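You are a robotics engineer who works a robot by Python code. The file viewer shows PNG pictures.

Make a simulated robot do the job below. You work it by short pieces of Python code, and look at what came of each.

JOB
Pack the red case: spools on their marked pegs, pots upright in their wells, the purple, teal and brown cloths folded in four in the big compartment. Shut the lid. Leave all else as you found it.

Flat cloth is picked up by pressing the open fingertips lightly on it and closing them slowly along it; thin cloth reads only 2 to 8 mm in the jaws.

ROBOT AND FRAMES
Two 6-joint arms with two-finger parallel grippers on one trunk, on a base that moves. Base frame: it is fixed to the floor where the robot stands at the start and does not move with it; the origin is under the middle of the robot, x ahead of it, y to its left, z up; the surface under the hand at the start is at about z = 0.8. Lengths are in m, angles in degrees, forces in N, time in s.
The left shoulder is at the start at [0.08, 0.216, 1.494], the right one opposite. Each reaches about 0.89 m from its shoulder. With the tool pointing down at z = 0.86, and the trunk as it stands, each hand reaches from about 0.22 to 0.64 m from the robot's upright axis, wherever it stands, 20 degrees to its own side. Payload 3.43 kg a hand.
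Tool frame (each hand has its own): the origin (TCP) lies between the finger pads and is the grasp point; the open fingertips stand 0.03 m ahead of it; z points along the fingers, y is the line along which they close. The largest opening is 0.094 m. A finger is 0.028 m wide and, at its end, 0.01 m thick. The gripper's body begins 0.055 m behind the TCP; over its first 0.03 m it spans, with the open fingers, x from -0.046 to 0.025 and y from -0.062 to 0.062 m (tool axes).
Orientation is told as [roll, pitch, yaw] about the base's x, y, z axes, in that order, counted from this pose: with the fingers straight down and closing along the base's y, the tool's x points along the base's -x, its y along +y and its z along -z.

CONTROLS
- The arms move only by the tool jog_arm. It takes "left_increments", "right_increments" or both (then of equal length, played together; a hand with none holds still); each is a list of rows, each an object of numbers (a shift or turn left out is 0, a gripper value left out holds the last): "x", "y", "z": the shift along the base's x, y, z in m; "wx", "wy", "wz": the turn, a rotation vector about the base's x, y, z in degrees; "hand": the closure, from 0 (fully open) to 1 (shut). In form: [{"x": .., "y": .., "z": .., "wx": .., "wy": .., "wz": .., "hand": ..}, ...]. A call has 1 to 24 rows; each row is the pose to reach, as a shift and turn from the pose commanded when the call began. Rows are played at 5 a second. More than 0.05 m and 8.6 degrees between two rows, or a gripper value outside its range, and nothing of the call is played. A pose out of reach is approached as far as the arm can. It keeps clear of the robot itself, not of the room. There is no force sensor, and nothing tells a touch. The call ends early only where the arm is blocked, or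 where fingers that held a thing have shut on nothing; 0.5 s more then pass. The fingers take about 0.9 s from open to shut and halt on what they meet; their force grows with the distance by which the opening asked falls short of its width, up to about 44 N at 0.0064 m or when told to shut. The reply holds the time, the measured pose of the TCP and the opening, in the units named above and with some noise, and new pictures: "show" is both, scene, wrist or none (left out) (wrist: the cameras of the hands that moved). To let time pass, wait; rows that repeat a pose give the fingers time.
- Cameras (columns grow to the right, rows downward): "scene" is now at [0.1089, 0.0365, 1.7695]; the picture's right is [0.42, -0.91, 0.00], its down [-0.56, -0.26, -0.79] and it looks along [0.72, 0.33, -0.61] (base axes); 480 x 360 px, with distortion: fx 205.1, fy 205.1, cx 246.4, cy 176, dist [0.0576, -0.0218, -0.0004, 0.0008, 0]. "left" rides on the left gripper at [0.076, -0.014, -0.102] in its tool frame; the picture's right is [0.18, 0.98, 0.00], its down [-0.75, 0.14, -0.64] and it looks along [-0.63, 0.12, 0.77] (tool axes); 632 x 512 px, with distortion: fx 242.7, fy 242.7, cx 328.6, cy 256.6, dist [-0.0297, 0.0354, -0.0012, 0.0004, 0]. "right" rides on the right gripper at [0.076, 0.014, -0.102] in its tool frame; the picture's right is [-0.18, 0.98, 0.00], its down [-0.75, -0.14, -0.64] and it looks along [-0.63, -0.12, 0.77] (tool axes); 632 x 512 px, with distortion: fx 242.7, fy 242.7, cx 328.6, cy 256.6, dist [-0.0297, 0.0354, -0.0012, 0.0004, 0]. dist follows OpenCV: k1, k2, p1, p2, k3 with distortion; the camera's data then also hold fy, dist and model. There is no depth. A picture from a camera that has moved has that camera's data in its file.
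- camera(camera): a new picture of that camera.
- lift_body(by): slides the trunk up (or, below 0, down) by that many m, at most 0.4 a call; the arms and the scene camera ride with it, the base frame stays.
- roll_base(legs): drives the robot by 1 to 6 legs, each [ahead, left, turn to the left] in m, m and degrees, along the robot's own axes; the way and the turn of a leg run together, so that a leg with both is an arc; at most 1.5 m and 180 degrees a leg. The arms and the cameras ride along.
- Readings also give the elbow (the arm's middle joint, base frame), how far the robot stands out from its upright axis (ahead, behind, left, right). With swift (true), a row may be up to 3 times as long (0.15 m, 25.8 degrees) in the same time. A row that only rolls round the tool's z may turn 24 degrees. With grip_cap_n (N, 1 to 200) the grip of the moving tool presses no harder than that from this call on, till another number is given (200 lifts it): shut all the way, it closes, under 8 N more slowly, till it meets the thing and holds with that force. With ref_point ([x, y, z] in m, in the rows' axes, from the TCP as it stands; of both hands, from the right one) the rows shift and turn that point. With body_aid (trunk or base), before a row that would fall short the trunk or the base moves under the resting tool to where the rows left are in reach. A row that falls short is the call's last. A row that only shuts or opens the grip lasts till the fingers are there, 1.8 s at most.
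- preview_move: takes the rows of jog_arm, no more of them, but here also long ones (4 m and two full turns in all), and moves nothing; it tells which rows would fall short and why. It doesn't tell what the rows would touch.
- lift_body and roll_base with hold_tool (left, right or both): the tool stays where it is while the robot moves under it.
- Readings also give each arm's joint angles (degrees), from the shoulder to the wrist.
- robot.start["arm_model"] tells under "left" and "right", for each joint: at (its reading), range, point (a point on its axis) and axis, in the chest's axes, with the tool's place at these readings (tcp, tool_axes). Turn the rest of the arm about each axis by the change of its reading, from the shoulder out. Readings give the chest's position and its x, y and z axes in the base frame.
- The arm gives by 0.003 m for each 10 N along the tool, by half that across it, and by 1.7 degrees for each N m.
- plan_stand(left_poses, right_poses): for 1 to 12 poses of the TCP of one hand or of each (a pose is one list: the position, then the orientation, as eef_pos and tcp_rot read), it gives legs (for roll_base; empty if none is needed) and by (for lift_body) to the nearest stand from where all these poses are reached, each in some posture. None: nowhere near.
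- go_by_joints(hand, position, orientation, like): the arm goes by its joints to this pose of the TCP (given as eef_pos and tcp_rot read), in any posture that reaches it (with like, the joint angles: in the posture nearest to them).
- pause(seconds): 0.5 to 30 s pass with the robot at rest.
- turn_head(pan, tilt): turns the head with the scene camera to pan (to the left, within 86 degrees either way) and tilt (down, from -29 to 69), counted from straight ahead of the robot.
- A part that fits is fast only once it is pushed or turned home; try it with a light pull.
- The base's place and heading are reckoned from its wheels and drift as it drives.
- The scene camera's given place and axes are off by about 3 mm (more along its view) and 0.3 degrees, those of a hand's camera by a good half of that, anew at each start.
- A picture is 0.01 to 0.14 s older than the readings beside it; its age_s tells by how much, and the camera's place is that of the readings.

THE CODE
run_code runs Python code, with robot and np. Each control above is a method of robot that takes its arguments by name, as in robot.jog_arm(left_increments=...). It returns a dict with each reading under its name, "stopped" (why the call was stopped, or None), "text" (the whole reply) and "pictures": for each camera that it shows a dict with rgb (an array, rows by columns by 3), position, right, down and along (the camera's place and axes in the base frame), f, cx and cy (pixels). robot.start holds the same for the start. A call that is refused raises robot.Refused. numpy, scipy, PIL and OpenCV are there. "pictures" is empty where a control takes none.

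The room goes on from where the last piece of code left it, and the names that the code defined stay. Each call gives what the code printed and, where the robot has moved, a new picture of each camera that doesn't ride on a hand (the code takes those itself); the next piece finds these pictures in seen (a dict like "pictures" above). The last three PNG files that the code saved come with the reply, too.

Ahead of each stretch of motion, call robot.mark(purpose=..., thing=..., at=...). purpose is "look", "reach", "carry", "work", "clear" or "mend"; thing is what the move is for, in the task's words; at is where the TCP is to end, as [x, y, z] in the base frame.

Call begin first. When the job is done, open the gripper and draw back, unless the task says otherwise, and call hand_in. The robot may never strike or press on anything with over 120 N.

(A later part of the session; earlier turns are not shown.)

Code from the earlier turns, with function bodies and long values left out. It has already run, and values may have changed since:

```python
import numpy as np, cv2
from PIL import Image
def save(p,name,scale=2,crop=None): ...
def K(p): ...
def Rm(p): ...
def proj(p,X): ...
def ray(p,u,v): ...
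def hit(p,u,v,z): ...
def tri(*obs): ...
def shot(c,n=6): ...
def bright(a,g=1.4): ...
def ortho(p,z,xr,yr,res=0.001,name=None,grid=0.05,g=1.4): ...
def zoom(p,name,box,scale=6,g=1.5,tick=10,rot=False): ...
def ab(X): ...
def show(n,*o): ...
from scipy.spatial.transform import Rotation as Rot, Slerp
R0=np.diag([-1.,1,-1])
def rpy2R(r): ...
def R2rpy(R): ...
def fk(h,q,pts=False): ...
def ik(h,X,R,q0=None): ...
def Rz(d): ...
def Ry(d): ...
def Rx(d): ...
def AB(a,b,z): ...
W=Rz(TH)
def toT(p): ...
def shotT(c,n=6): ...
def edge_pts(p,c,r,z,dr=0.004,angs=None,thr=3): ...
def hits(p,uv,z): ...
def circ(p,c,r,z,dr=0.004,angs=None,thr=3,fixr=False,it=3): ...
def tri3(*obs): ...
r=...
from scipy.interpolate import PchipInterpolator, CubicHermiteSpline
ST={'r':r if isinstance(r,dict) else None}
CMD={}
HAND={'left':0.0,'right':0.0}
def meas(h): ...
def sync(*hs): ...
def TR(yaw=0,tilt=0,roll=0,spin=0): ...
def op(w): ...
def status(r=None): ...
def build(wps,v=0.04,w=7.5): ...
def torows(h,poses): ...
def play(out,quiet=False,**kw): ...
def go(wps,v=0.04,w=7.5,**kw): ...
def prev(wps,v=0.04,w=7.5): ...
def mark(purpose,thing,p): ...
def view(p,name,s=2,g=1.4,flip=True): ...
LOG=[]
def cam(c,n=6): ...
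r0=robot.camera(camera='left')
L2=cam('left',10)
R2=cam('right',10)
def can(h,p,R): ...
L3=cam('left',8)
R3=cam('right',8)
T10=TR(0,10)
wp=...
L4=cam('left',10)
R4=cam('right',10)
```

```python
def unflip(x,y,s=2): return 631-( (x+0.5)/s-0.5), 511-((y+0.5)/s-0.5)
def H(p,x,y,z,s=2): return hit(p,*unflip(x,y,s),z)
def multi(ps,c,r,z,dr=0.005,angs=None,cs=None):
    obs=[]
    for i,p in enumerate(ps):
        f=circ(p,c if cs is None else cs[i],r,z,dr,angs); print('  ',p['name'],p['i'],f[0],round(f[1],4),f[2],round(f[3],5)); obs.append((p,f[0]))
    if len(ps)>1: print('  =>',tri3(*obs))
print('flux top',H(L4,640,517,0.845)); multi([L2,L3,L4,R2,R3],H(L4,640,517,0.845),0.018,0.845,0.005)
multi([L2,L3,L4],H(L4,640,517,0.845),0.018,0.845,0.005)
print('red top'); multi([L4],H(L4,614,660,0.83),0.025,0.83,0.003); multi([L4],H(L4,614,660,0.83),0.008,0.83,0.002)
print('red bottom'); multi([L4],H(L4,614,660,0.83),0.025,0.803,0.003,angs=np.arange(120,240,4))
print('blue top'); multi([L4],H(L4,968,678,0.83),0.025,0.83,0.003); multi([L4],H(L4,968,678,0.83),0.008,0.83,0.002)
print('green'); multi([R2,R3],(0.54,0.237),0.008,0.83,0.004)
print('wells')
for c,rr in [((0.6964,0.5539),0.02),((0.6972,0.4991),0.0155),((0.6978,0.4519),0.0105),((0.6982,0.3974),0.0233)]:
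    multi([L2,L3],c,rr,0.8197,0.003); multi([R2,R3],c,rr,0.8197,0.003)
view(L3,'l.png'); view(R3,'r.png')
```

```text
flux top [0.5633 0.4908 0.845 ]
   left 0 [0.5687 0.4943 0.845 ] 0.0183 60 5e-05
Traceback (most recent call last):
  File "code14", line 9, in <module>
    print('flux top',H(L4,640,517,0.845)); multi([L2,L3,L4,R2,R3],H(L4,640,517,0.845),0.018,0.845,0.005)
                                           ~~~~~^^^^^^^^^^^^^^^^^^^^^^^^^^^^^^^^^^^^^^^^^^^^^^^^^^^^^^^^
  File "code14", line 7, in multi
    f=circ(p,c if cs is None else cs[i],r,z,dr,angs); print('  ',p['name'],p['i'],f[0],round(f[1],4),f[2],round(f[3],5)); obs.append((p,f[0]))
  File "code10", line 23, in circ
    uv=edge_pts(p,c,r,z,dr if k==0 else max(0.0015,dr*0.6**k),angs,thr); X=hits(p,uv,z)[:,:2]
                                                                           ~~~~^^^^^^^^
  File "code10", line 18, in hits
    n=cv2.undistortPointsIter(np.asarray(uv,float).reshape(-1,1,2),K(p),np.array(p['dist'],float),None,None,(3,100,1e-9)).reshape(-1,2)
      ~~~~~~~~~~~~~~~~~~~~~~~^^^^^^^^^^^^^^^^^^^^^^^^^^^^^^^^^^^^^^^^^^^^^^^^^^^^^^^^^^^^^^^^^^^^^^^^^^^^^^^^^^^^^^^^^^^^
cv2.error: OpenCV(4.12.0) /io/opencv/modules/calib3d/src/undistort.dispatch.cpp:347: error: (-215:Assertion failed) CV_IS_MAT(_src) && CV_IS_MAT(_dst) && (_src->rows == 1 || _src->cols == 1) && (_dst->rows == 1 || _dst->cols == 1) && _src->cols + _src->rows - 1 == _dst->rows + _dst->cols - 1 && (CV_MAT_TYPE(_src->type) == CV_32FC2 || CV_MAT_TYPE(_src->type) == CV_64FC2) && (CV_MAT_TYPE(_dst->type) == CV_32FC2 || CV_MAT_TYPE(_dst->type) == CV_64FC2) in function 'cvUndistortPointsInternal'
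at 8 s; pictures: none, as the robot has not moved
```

```python
def multi(ps,c,r,z,dr=0.005,angs=None,cs=None):
    obs=[]
    for i,p in enumerate(ps):
        try: f=circ(p,c if cs is None else cs[i],r,z,dr,angs)
        except Exception as e: continue
        print('  ',p['name'],p['i'],f[0],round(f[1],4),f[2],round(f[3],5)); obs.append((p,f[0]))
    if len(obs)>1: print('  =>',tri3(*obs))
print('flux top'); multi([L2,L4],H(L4,640,517,0.845),0.018,0.845,0.005)
multi([R2,R3],H(L4,640,517,0.845),0.018,0.845,0.005)
print('red top'); multi([L4],H(L4,614,660,0.83),0.025,0.83,0.003); multi([L4],H(L4,614,660,0.83),0.008,0.83,0.002)
print('red bottom'); multi([L4],H(L4,614,660,0.83),0.025,0.803,0.003,angs=np.arange(120,240,4))
print('blue top'); multi([L4],H(L4,968,678,0.83),0.025,0.83,0.003); multi([L4],H(L4,968,678,0.83),0.008,0.83,0.002)
print('green'); multi([R2,R3],(0.54,0.237),0.008,0.83,0.004)
print('wells')
for c,rr in [((0.6964,0.5539),0.02),((0.6972,0.4991),0.0155),((0.6978,0.4519),0.0105),((0.6982,0.3974),0.0233)]:
    multi([L2,L3],c,rr,0.8197,0.003); multi([R2,R3],c,rr,0.8197,0.003)
view(L3,'l.png'); view(R3,'r.png')
```

```text
flux top
   left 0 [0.5687 0.4943 0.845 ] 0.0183 60 5e-05
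   left 6 [0.5649 0.4907 0.845 ] 0.0183 60 0.00011
  => (array([0.5698, 0.4909, 0.8409]), [0.00014959760378185802, 0.00014959760378179546])
   right 1 [0.5668 0.488  0.845 ] 0.0184 50 8e-05
   right 4 [0.5667 0.4868 0.845 ] 0.0182 26 5e-05
  => (array([0.5672, 0.4909, 0.8399]), [5.1757015635475105e-05, 5.175701563527943e-05])
red top
   left 6 [0.495 0.491 0.83 ] 0.0245 60 6e-05
   left 6 [0.4951 0.491  0.83  ] 0.008 60 1e-05
red bottom
   left 6 [0.4932 0.4907 0.803 ] 0.0242 30 6e-05
blue top
   left 6 [0.5143 0.3552 0.83  ] 0.0245 60 6e-05
   left 6 [0.5145 0.355  0.83  ] 0.0079 60 6e-05
green
   right 1 [0.539  0.2395 0.83  ] 0.0078 60 6e-05
   right 4 [0.5391 0.2399 0.83  ] 0.0078 60 7e-05
  => (array([0.5389, 0.2382, 0.824 ]), [7.214085534879163e-05, 7.214085534872005e-05])
wells
   left 0 [0.6982 0.5534 0.8197] 0.0199 60 7e-05
   left 3 [0.6983 0.554  0.8197] 0.0202 58 7e-05
  => (array([0.6989, 0.5531, 0.8189]), [0.00023235551316894403, 0.00023235551316881347])
   right 1 [0.6952 0.5535 0.8197] 0.0198 60 6e-05
   right 4 [0.6948 0.5533 0.8197] 0.0198 59 9e-05
  => (array([0.6957, 0.5546, 0.8183]), [0.00011767621109664922, 0.00011767621109646682])
   left 0 [0.699  0.4986 0.8197] 0.0155 60 5e-05
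   left 3 [0.699  0.4987 0.8197] 0.0156 60 6e-05
  => (array([0.6992, 0.4984, 0.8194]), [2.617399009833535e-05, 2.6173990098040557e-05])
   right 1 [0.696  0.4986 0.8197] 0.0153 60 4e-05
   right 4 [0.6956 0.4986 0.8197] 0.0153 60 6e-05
  => (array([0.6962, 0.4992, 0.8188]), [0.00016040193360205906, 0.00016040193360190128])
   left 0 [0.6996 0.4515 0.8197] 0.0104 60 6e-05
   left 3 [0.6996 0.4517 0.8197] 0.0105 60 5e-05
  => (array([0.6998, 0.4513, 0.8195]), [5.7691667849193916e-05, 5.769166784936881e-05])
   right 1 [0.6963 0.4517 0.8197] 0.0106 59 6e-05
   right 4 [0.696  0.4518 0.8197] 0.0105 60 7e-05
  => (array([0.6964, 0.452 , 0.8192]), [0.0001305702942949982, 0.00013057029429511705])
   left 0 [0.7001 0.3968 0.8197] 0.0234 60 5e-05
   right 1 [0.6971 0.3969 0.8197] 0.0233 46 6e-05
   right 4 [0.695  0.4018 0.8197] 0.0186 11 0.00025
  => (array([0.692 , 0.3969, 0.8272]), [0.002591491783294697, 0.002591491783294706])
at 8 s; pictures: l.png, r.png
```

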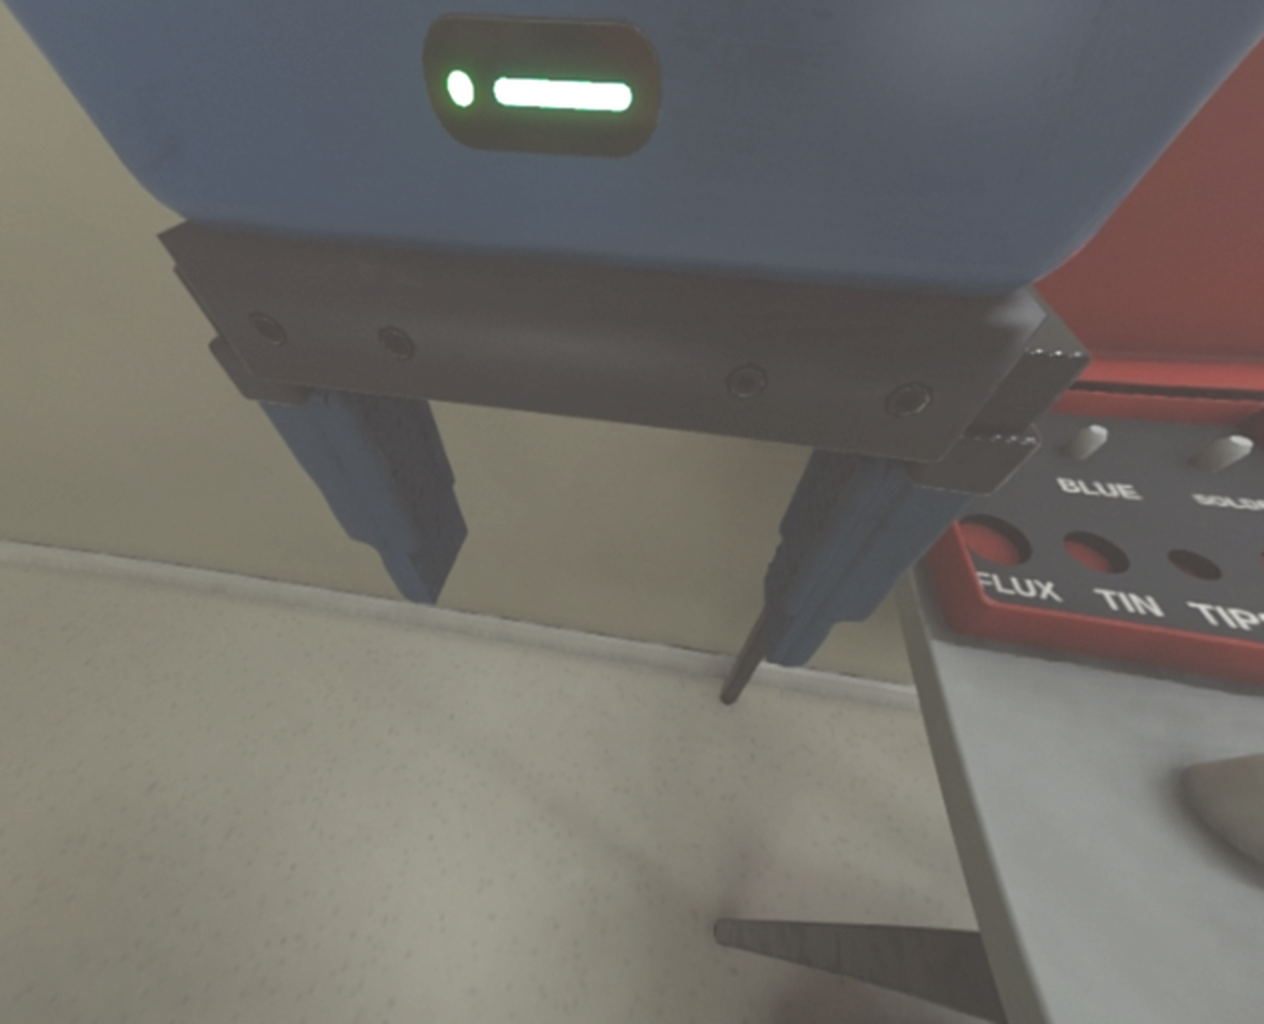

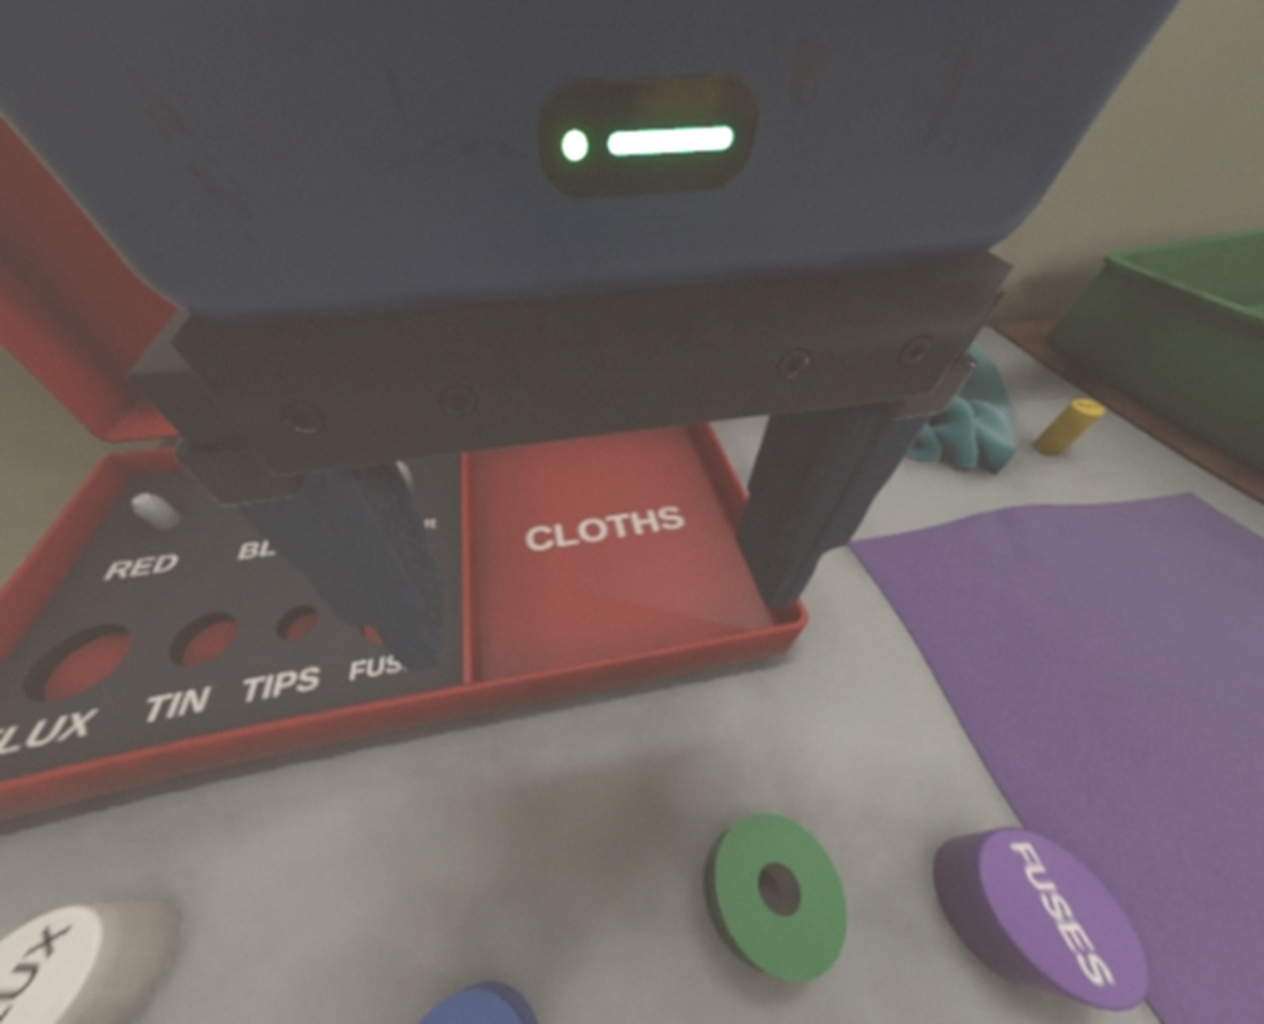

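```python
sync('left')
g=np.array([0.4925,0.491,0.838])
mark('reach','red spool',g)
go([{'left':(g+[-0.002,0,0.03],T10,op(0.07))},{'left':(g,T10,None),'n':2.5}],quiet=True)
go([{'left':(None,None,1.0)}],grip_cap_n=25)
L5=cam('left',8); view(L5,'l.png')
multi([L4,L5],(0.496,0.491),0.008,0.827,0.003);multi([L4,L5],(0.5157,0.354),0.008,0.827,0.003); multi([L4,L5],(0.5698,0.4909),0.0187,0.8409,0.003)
```

```text
1 rows
left [0.4926 0.4905 0.8379] rpy [  0.  -10.2  -0. ] open 0.0458 err [ 0.1 -0.5 -0.1] q [8.3, -22.2, 0.0, 116.2, 1.5, -83.9, -8.4]
right [ 0.6201 -0.0897  0.9642] rpy [  0.2 -10.1   0.1] open 0.094 err [ 0.1  0.3 -0.8] q [19.2, 4.4, 0.0, 114.4, 3.7, -109.2, -17.8]
t 11.4 chest [0.1626 0.2432 1.4041] stopped None
   left 6 [0.497  0.4912 0.827 ] 0.0081 60 2e-05
   left 9 [0.5001 0.4917 0.827 ] 0.0085 60 3e-05
  => (array([0.4921, 0.4906, 0.8347]), [0.00013253839203009052, 0.00013253839203006352])
   left 6 [0.5167 0.3528 0.827 ] 0.0081 60 1e-05
   left 9 [0.52  0.349 0.827] 0.0084 60 6e-05
  => (array([0.5115, 0.358 , 0.834 ]), [7.805227200107266e-06, 7.8052271998911e-06])
   left 6 [0.5697 0.491  0.8409] 0.0188 60 8e-05
at 11 s; pictures: scene, l.png
```

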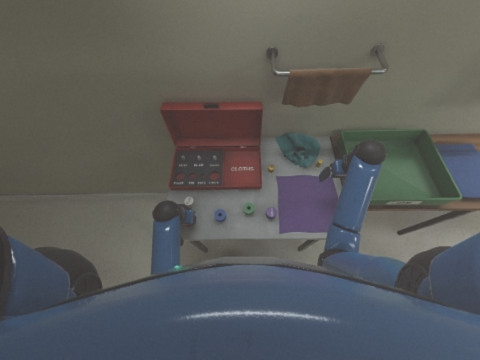

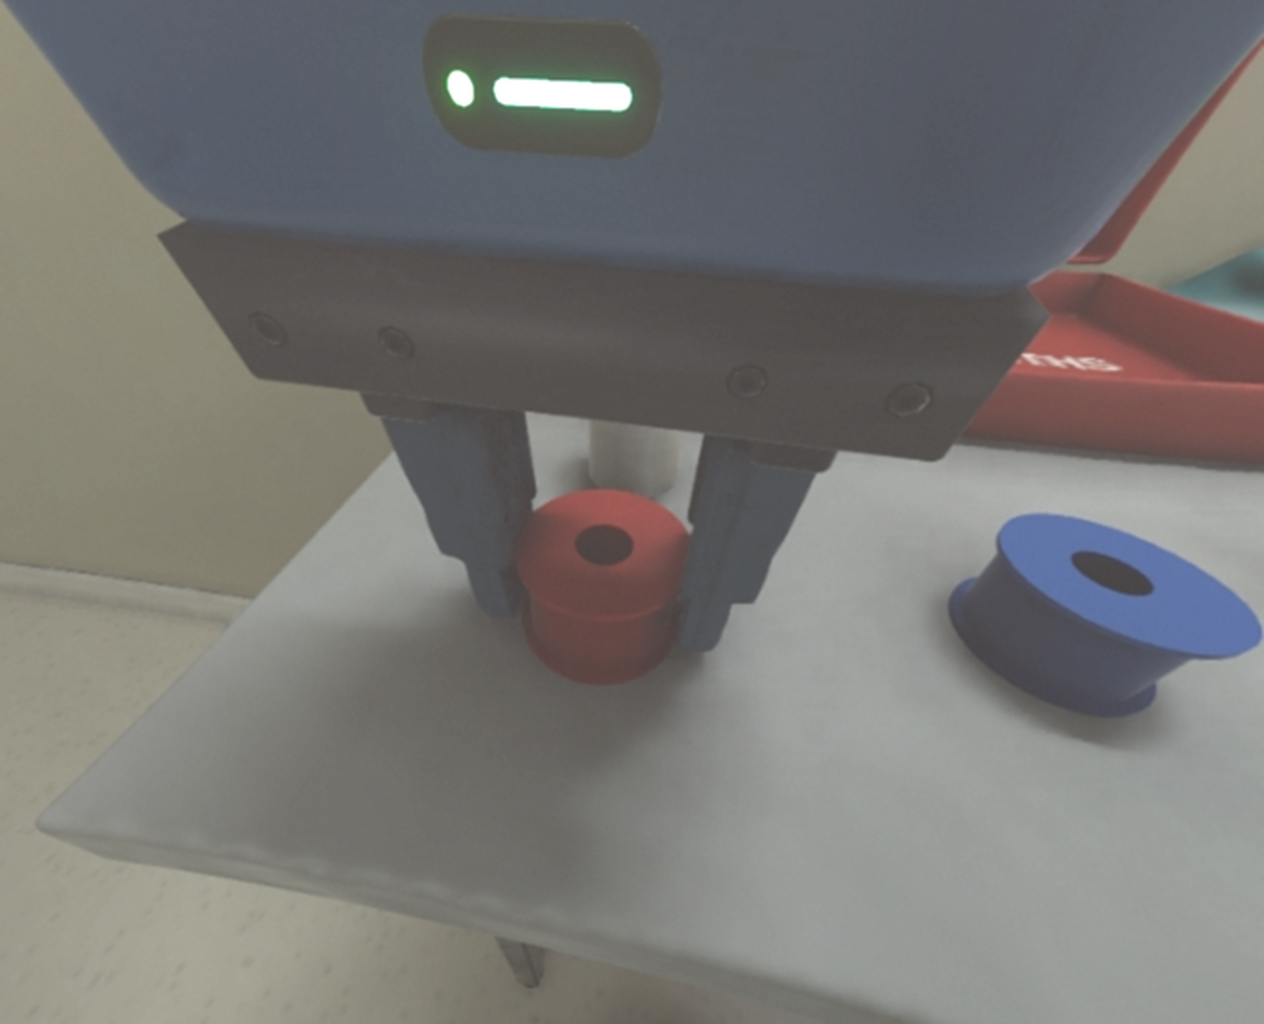

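```python
print('blue top'); multi([L4,L5],(0.5115,0.358),0.0238,0.834,0.002)
print('red top'); multi([L4,L5],(0.4921,0.4906),0.0238,0.8345,0.002)
for z in [0.803,0.806,0.809]:
    print('bottoms',z)
    for p in (L4,L5):
        for c,an in (((0.4921,0.4906),np.arange(135,225,3)),((0.5115,0.358),np.arange(85,170,3))):
            uv=edge_pts(p,c,0.0238,z,0.003,an); X=hits(p,uv,z)[:,:2]; print(p['i'],c,len(X),np.median(np.linalg.norm(X-c,axis=1)).round(4))
zoom(R2,'r.png',(390,190,540,260),8); zoom(L2,'l.png',(50,200,170,280),8); zoom(L3,'s.png',(0,250,130,320),8)
```

```text
blue top
   left 6 [0.5113 0.3582 0.834 ] 0.0239 60 7e-05
   left 9 [0.5114 0.3582 0.834 ] 0.0239 53 8e-05
  => (array([0.5113, 0.3582, 0.8341]), [3.5831532880241136e-05, 3.5831532880076134e-05])
red top
   left 6 [0.4921 0.4907 0.8345] 0.0239 60 7e-05
   left 9 [0.4916 0.4905 0.8345] 0.0245 45 0.00017
  => (array([0.493 , 0.4907, 0.8331]), [3.860905467139611e-05, 3.860905467151174e-05])
bottoms 0.803
6 (0.4921, 0.4906) 30 0.0232
6 (0.5115, 0.358) 29 0.0233
9 (0.4921, 0.4906) 30 0.0229
9 (0.5115, 0.358) 29 0.0229
bottoms 0.806
6 (0.4921, 0.4906) 30 0.0243
6 (0.5115, 0.358) 29 0.0253
9 (0.4921, 0.4906) 30 0.0244
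9 (0.5115, 0.358) 29 0.026
bottoms 0.809
6 (0.4921, 0.4906) 30 0.0255
6 (0.5115, 0.358) 14 0.0262
9 (0.4921, 0.4906) 30 0.0259
9 (0.5115, 0.358) 2 0.0264
at 11 s; pictures: r.png, l.png, s.png
```

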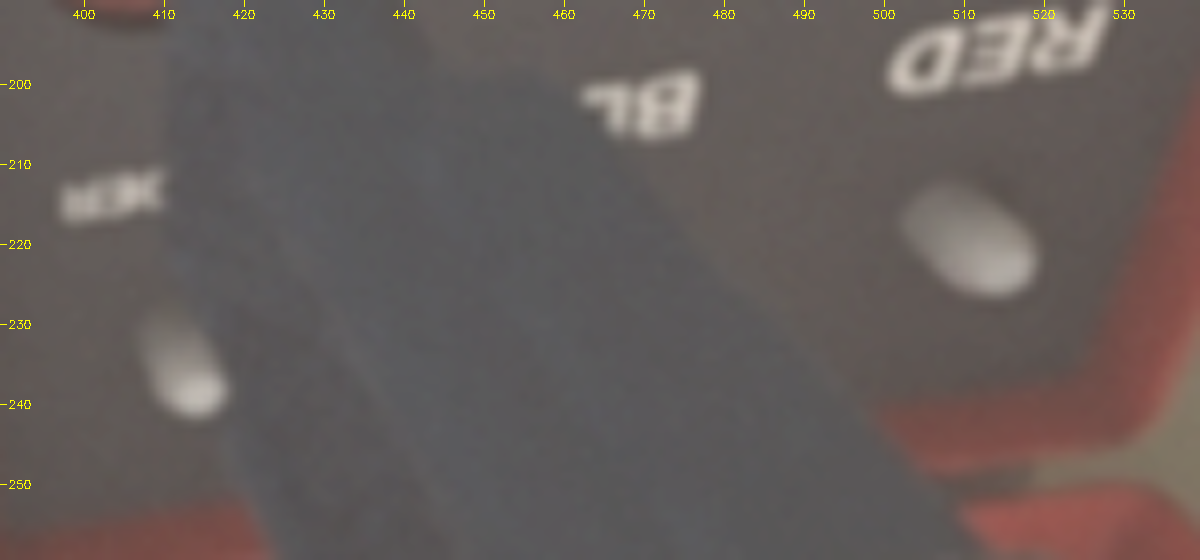

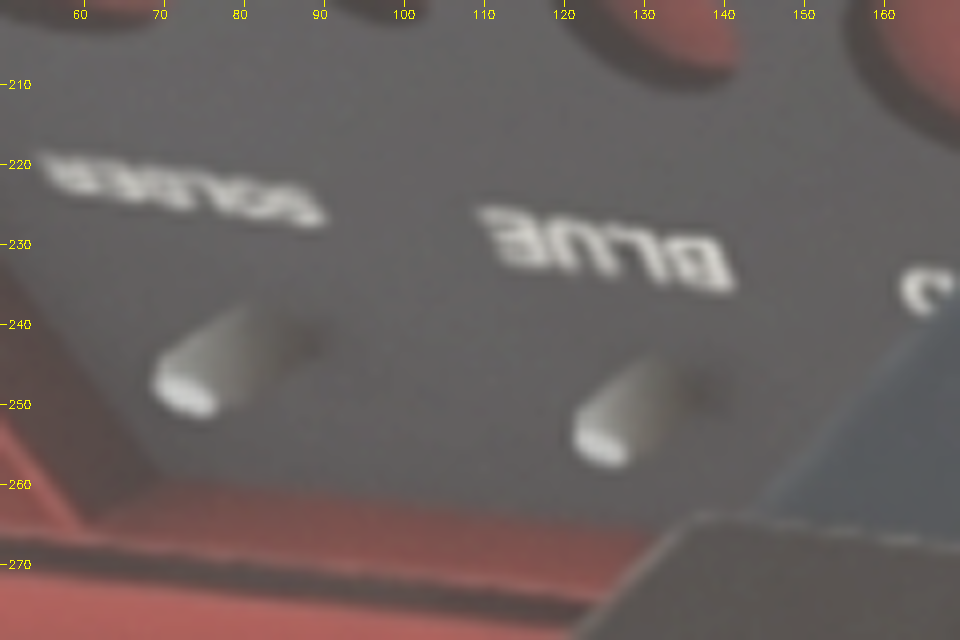

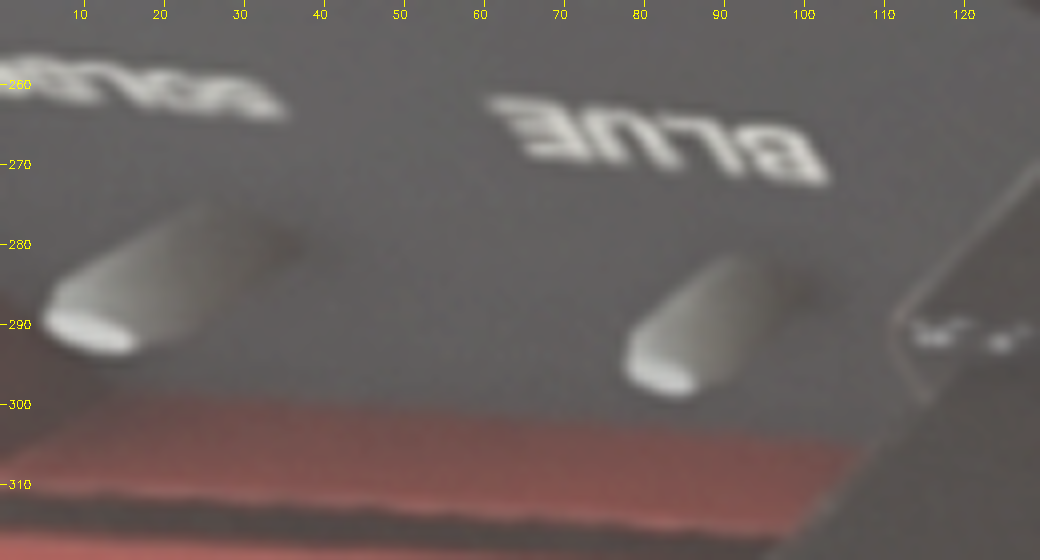

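```python
print(tri((L2,72.5,248.7),(L3,10.5,290.8)),tri((L2,72.5,248.7),(R2,413.5,238.3)),tri((L2,124.3,255),(L3,82,296.5)),hit(R2,514.5,223,0.84))
wp=[{'left':([0.50,0.493,0.895],T10,None)},{'left':([0.64,0.525,0.935],T10,None)},{'left':([0.785,0.552,0.94],T10,None)}]
prev(wp)
mark('carry','red spool',[0.795,0.553,0.855])
go(wp)
L6=cam('left',10); view(L6,'l.png')
```

```text
(array([0.7927, 0.3999, 0.8412]), [8.609032346440565e-05, 8.609032346473141e-05]) (array([0.7906, 0.4001, 0.8404]), [0.0020729375108209515, 0.0020729375108210113]) (array([0.7908, 0.4748, 0.8423]), [0.0004498464900688134, 0.00044984649006872557]) [0.7868 0.5484 0.84  ]
9 rows: every row is in reach
9 rows
left [0.7858 0.5521 0.9408] rpy [  0.  -10.1   0.1] open 0.0458 err [0.8 0.1 0.8] q [10.3, 27.3, 0.0, 77.3, 1.9, -94.6, -10.0]
right [ 0.6204 -0.0896  0.9639] rpy [  0.2 -10.1   0.1] open 0.094 err [ 0.4  0.4 -1.1] q [19.2, 4.4, 0.0, 114.4, 3.7, -109.2, -17.7]
t 13.7 chest [0.1631 0.2432 1.4041] stopped None
at 14 s; pictures: scene, l.png
```

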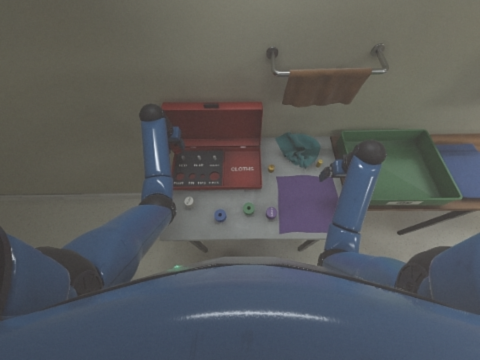

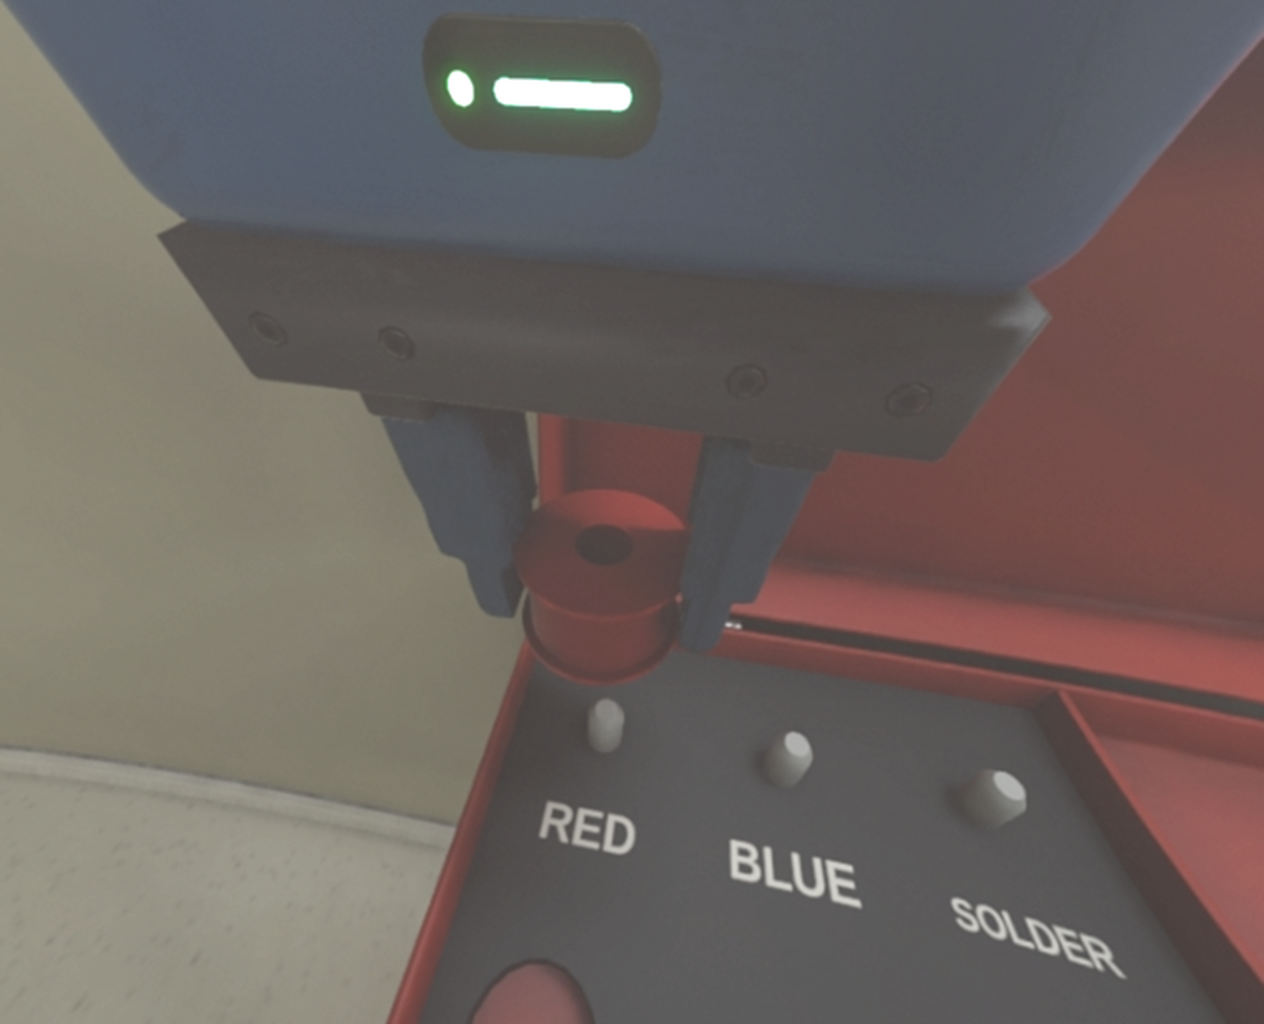

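```python
for n,(x,y),o in [('solder',(1009,785),[(L2,72.5,248.7),(L3,10.5,290.8)]),('blue',(797,744),[(L2,124.3,255),(L3,82,296.5)])]:
    X,e=tri((L6,*unflip(x,y)),*o); print(n,X,e); multi([L6],X,0.0045,0.8415,0.002,cs=[H(L6,x,y,0.8415)])
multi([L6],H(L6,605,710,0.8415),0.0045,0.8415,0.002)
print('flux well',circ(L6,(0.698,0.553),0.02,0.819,0.003,angs=np.arange(-70,70,4),fixr=True))
tcp=L6['tcp'][0]; dz=0.834-L5['tcp'][0][2]
f=circ(L6,tcp[:2]+[0,0],0.008,tcp[2]+dz,0.003); print(f,f[0]-tcp)
f=circ(L5,L5['tcp'][0][:2],0.008,0.834,0.003); print(f,f[0]-L5['tcp'][0])
ortho(L6,0.8415,(0.75,0.83),(0.37,0.59),0.0002,'l.png',grid=0.01,g=1.8);
```

```text
solder [0.792  0.4001 0.8416] [0.0006978596293881834, 0.000258419230782468, 0.0004446657555781492]
   left 10 [0.7916 0.3996 0.8415] 0.0047 60 7e-05
blue [0.7908 0.4745 0.8421] [0.000571279813618607, 0.0001754900149630127, 0.0007332472937596088]
   left 10 [0.7907 0.474  0.8415] 0.0046 60 8e-05
   left 10 [0.7895 0.5484 0.8415] 0.0049 46 0.00018
flux well (array([0.6962, 0.5522, 0.819 ]), 0.02, 30, 0.00018838349163374443)
(array([0.7862, 0.5521, 0.9369]), np.float64(0.007854535647413053), 57, 7.032975017755641e-05) [ 0.0004  0.     -0.0039]
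(array([0.4929, 0.4905, 0.834 ]), np.float64(0.007867312927253654), 60, 1.6264296250431513e-05) [ 0.0003  0.0001 -0.0039]
at 14 s; pictures: l.png
```

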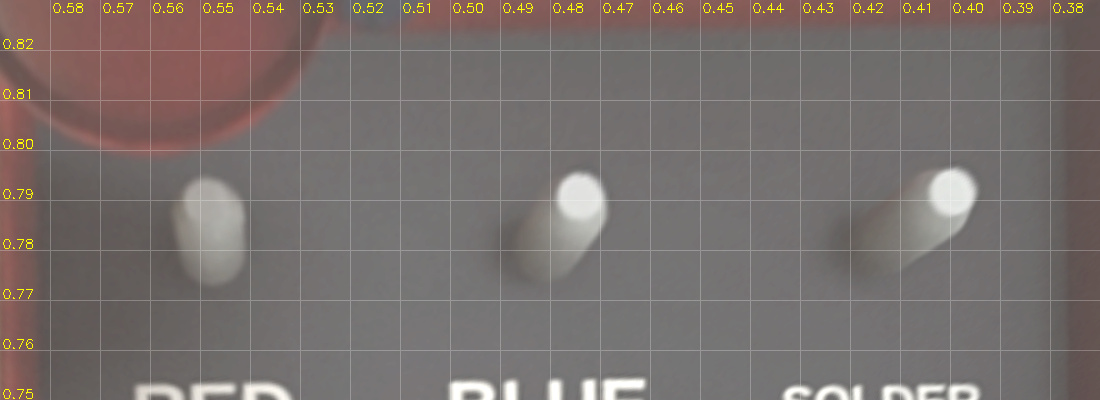

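```python
PEG={'red':np.array([0.7896,0.5485]),'blue':np.array([0.7907,0.474]),'solder':np.array([0.7916,0.3996])}
sync('left')
t=np.r_[PEG['red']-[0.0004,0],0.8535]
mark('carry','red spool',t)
go([{'left':(t+[0,0,0.032],T10,None),'n':3},{'left':(t,T10,None),'n':5}])
L7=cam('left',6); view(L7,'l.png'); tcp=L7['tcp'][0]
f=circ(L7,tcp[:2],0.008,tcp[2]-0.0039,0.003); print(f,f[0]-tcp)
```

```text
8 rows
left [0.7892 0.5485 0.8551] rpy [  0.  -10.3   0. ] open 0.0458 err [-0.   0.   1.6] q [9.8, 27.9, 0.0, 60.8, 1.8, -78.5, -10.1]
right [ 0.6197 -0.0899  0.9643] rpy [  0.2 -10.1   0.1] open 0.094 err [-0.3  0.1 -0.7] q [19.2, 4.4, 0.0, 114.3, 3.7, -109.2, -17.8]
t 15.6 chest [0.162  0.2429 1.4042] stopped None
(array([0.7893, 0.5484, 0.8512]), np.float64(0.00784639535836484), 59, 8.111551263049847e-05) [ 0.0001 -0.0002 -0.0039]
at 16 s; pictures: scene, l.png
```

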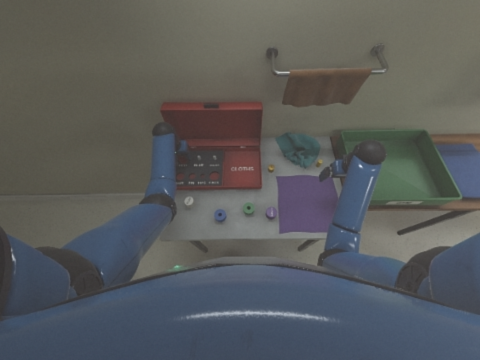

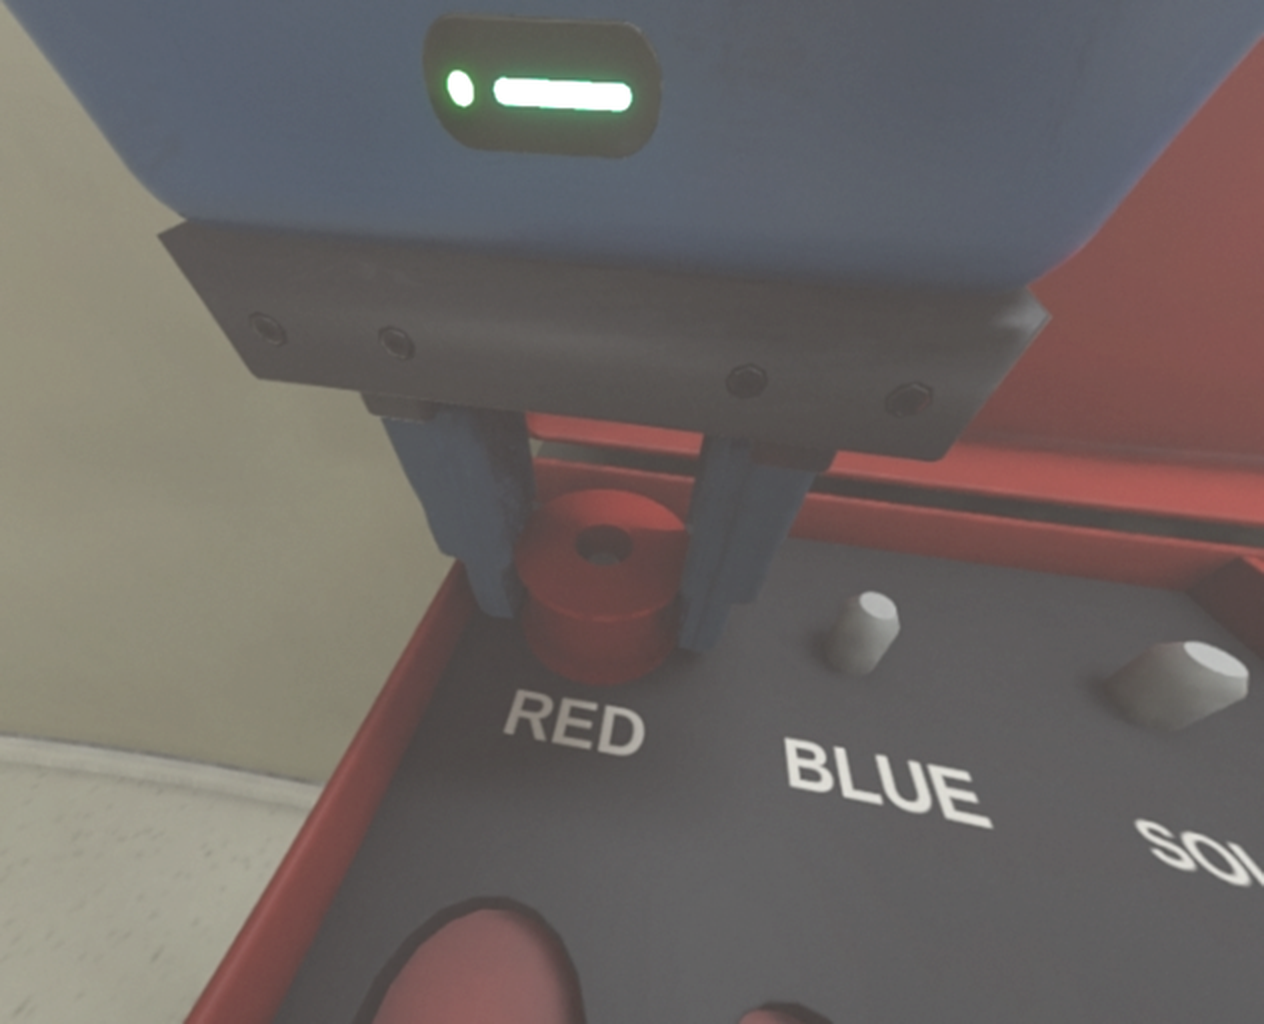

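```python
p=CMD['left'][0].copy()
mark('clear','red spool',p+[0,0,0.05])
go([{'left':(None,None,op(0.054))}],quiet=True)
g=np.array([0.5105,0.3582,0.840])
mark('reach','blue spool',g)
go([{'left':(p+[-0.003,0,0.045],T10,None),'n':2},{'left':([0.65,0.45,0.925],T10,op(0.07))},{'left':(g+[0.005,0.003,0.05],T10,op(0.07))},{'left':(g,T10,None),'n':3}])
L8=cam('left',6)
print(circ(L8,(0.5113,0.358),0.008,0.834,0.003))
view(L8,'l.png')
```

```text
14 rows
left [0.5093 0.3582 0.8391] rpy [  0.  -10.1   0.1] open 0.0708 err [-1.2  0.  -0.9] q [-23.6, -16.5, 0.0, 112.2, -4.0, -86.4, 23.5]
right [ 0.6202 -0.0897  0.9641] rpy [  0.2 -10.1   0.1] open 0.094 err [ 0.2  0.3 -0.9] q [19.2, 4.4, 0.0, 114.4, 3.7, -109.2, -17.7]
t 19.8 chest [0.1627 0.2432 1.4041] stopped None
(array([0.5117, 0.3577, 0.834 ]), np.float64(0.007863972182174852), 60, 1.3830756104037285e-05)
at 20 s; pictures: scene, l.png
```

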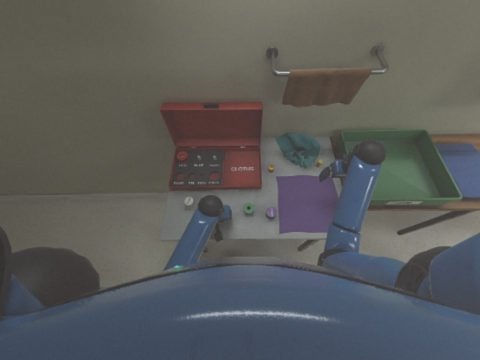

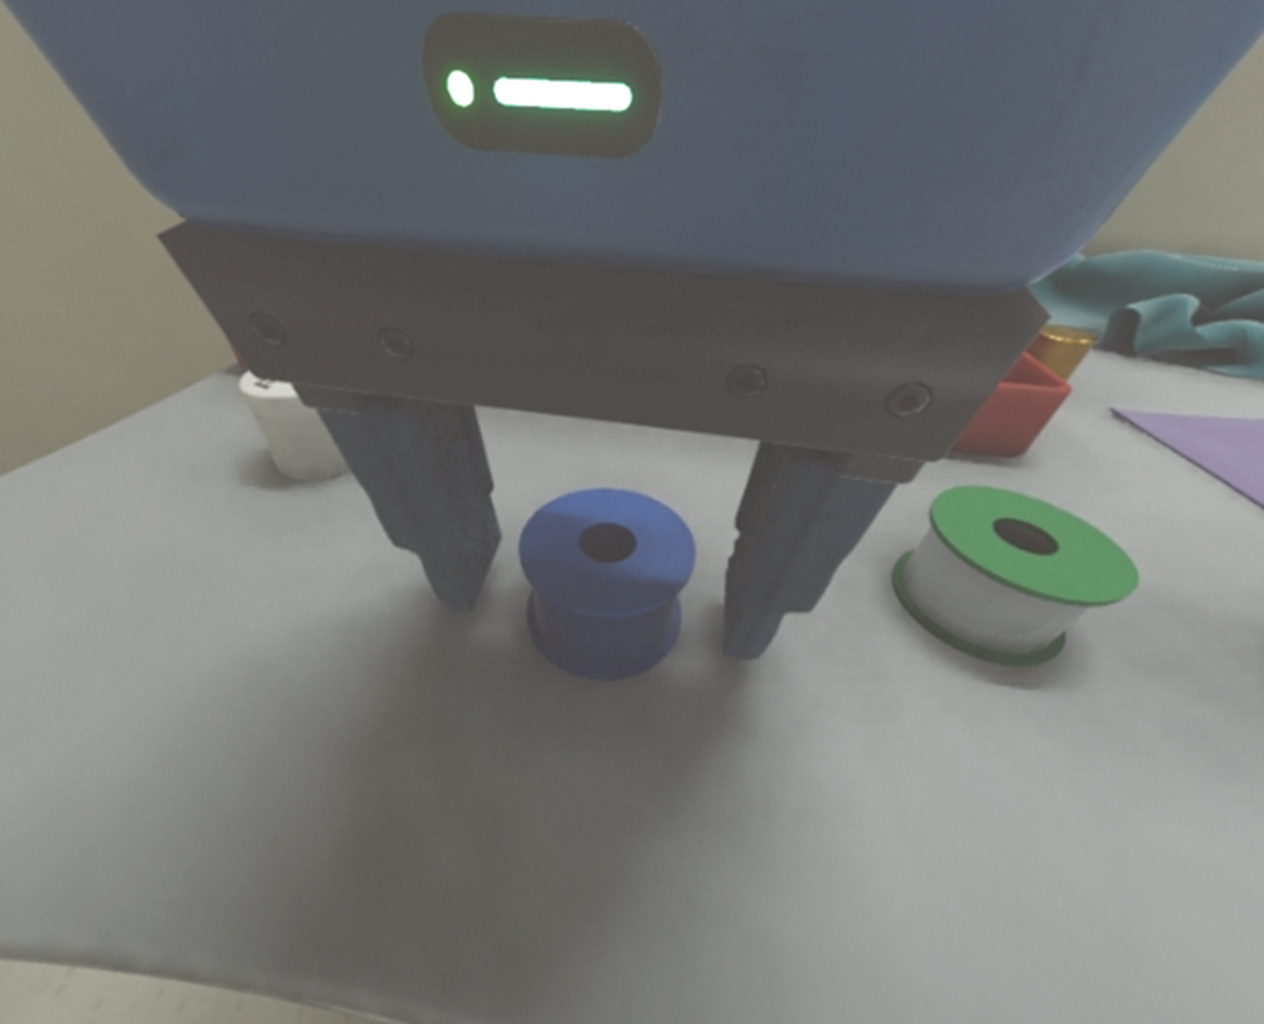

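```python
go([{'left':(None,None,1.0)}],quiet=True)
L9=cam('left',6); tcp=L9['tcp'][0]
f=circ(L9,(0.5113,0.358),0.008,0.834,0.003); off=f[0]-tcp; print(f,off,ST['r']['left_opening'])
gr=circ(L9,H(L9,1025,536,0.834),0.008,0.834,0.003); print('green',gr)
def place_spool(name,peg,off,via):
    sync('left'); p=CMD['left'][0]
    t=np.r_[peg-off[:2],0.850-off[2]]
    mark('carry',name,t)
    go([{'left':(p+[0.008,0.002,0.045],T10,None)},{'left':(via,T10,None)},{'left':(t+[-0.004,0,0.05],T10,None)},{'left':(t+[0,0,0.028],T10,None),'n':2}])
    return t
t=place_spool('blue spool',PEG['blue'],off,[0.65,0.42,0.92])
L10=cam('left',6); view(L10,'l.png'); tcp=L10['tcp'][0]
f=circ(L10,tcp[:2]+off[:2],0.008,tcp[2]+off[2],0.003); print(f,f[0]-tcp)
print('solder peg',circ(L10,PEG['solder'],0.0046,0.8415,0.002),'red',circ(L10,PEG['red'],0.008,0.85,0.003))
```

```text
(array([0.5124, 0.3583, 0.834 ]), np.float64(0.007909632025465213), 60, 3.740405105415092e-05) [ 0.0026  0.0001 -0.0056] 0.0461
green (array([0.5402, 0.24  , 0.834 ]), np.float64(0.007699073806049918), 60, 6.705475820729945e-05)
11 rows
left [0.7884 0.4741 0.8833] rpy [ -0.1 -10.1  -0.4] open 0.0461 err [ 0.3  0.2 -0.3] q [1.6, 25.7, 0.0, 69.4, 0.5, -85.0, -2.2]
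right [ 0.6204 -0.0897  0.964 ] rpy [  0.2 -10.1   0.1] open 0.094 err [ 0.4  0.3 -1. ] q [19.2, 4.4, 0.0, 114.4, 3.7, -109.2, -17.7]
t 24.5 chest [0.163  0.2432 1.4041] stopped None
(array([0.791 , 0.4742, 0.8777]), np.float64(0.007927818201178116), 53, 6.823964397340877e-05) [ 0.0025  0.0001 -0.0056]
solder peg (array([0.7924, 0.3997, 0.8415]), np.float64(0.004649424842144366), 60, 5.72698166427881e-05) red (array([0.7902, 0.5498, 0.85  ]), np.float64(0.00792223998771581), 60, 6.251401257276277e-05)
at 24 s; pictures: scene, l.png
```

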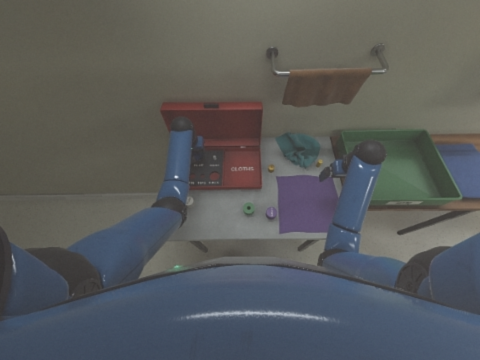

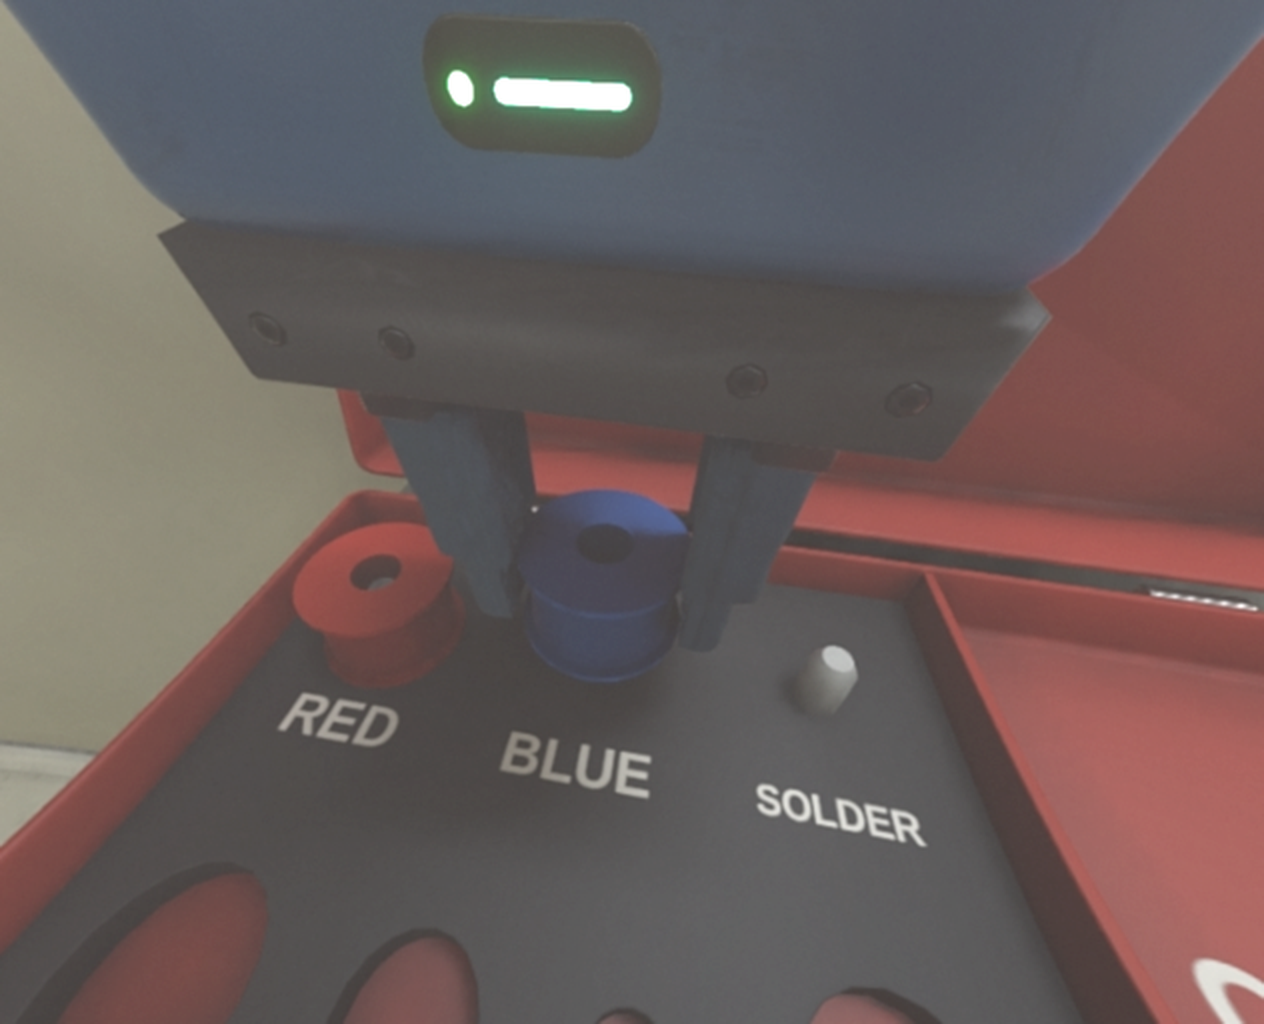

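```python
go([{'left':(t+[0.0004,0,0],T10,None),'n':5}])
L11=cam('left',4); tcp=L11['tcp'][0]
f=circ(L11,tcp[:2]+off[:2],0.008,tcp[2]+off[2],0.003); print(f,f[0]-tcp)
ok=abs(f[0][2]-0.85)<0.003 and np.linalg.norm((f[0]-tcp-off)[:2])<0.0015
print(ok)
if ok:
    p=CMD['left'][0].copy()
    mark('clear','blue spool',p+[0,0,0.05])
    go([{'left':(None,None,op(0.054))}],quiet=True)
    g=np.array([0.540,0.2395,0.840])
    mark('reach','solder spool',g)
    go([{'left':(p+[-0.003,0,0.045],T10,None),'n':2},{'left':([0.66,0.35,0.925],T10,op(0.07))},{'left':(g+[0.005,0.005,0.05],T10,op(0.07))},{'left':(g,T10,None),'n':3}])
L12=cam('left',6)
print(circ(L12,(0.5402,0.24),0.008,0.834,0.003)); multi([L9,L12],(0.5402,0.24),0.008,0.834,0.003)
view(L12,'l.png')
```

```text
5 rows
left [0.7892 0.4741 0.8562] rpy [ -0.1 -10.1  -0.4] open 0.0461 err [0.7 0.2 0.6] q [1.6, 26.3, 0.0, 63.5, 0.5, -79.8, -2.2]
right [ 0.6202 -0.0897  0.9642] rpy [  0.2 -10.1   0.1] open 0.094 err [ 0.2  0.3 -0.8] q [19.2, 4.4, 0.0, 114.4, 3.7, -109.2, -17.7]
t 25.7 chest [0.1626 0.2431 1.4042] stopped None
(array([0.7916, 0.4742, 0.8506]), np.float64(0.007916307790276819), 50, 8.479702735242692e-05) [ 0.0024  0.0001 -0.0056]
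True
14 rows
left [0.5404 0.2392 0.8395] rpy [  0.  -10.3  -0.3] open 0.0702 err [ 0.4 -0.3 -0.5] q [-40.1, -2.4, 0.0, 99.2, -6.6, -88.9, 39.4]
right [ 0.6201 -0.0897  0.9641] rpy [  0.2 -10.1   0.1] open 0.094 err [ 0.1  0.3 -0.9] q [19.2, 4.4, 0.0, 114.4, 3.7, -109.2, -17.7]
t 30.1 chest [0.1626 0.2431 1.4041] stopped None
(array([0.5402, 0.2396, 0.834 ]), np.float64(0.007908316790849983), 60, 6.530050276042781e-05)
   left 13 [0.5402 0.24   0.834 ] 0.0077 60 7e-05
   left 16 [0.5402 0.2396 0.834 ] 0.0079 60 7e-05
  => (array([0.5406, 0.2397, 0.8337]), [2.210731996777202e-05, 2.2107319967652322e-05])
at 30 s; pictures: scene, l.png
```

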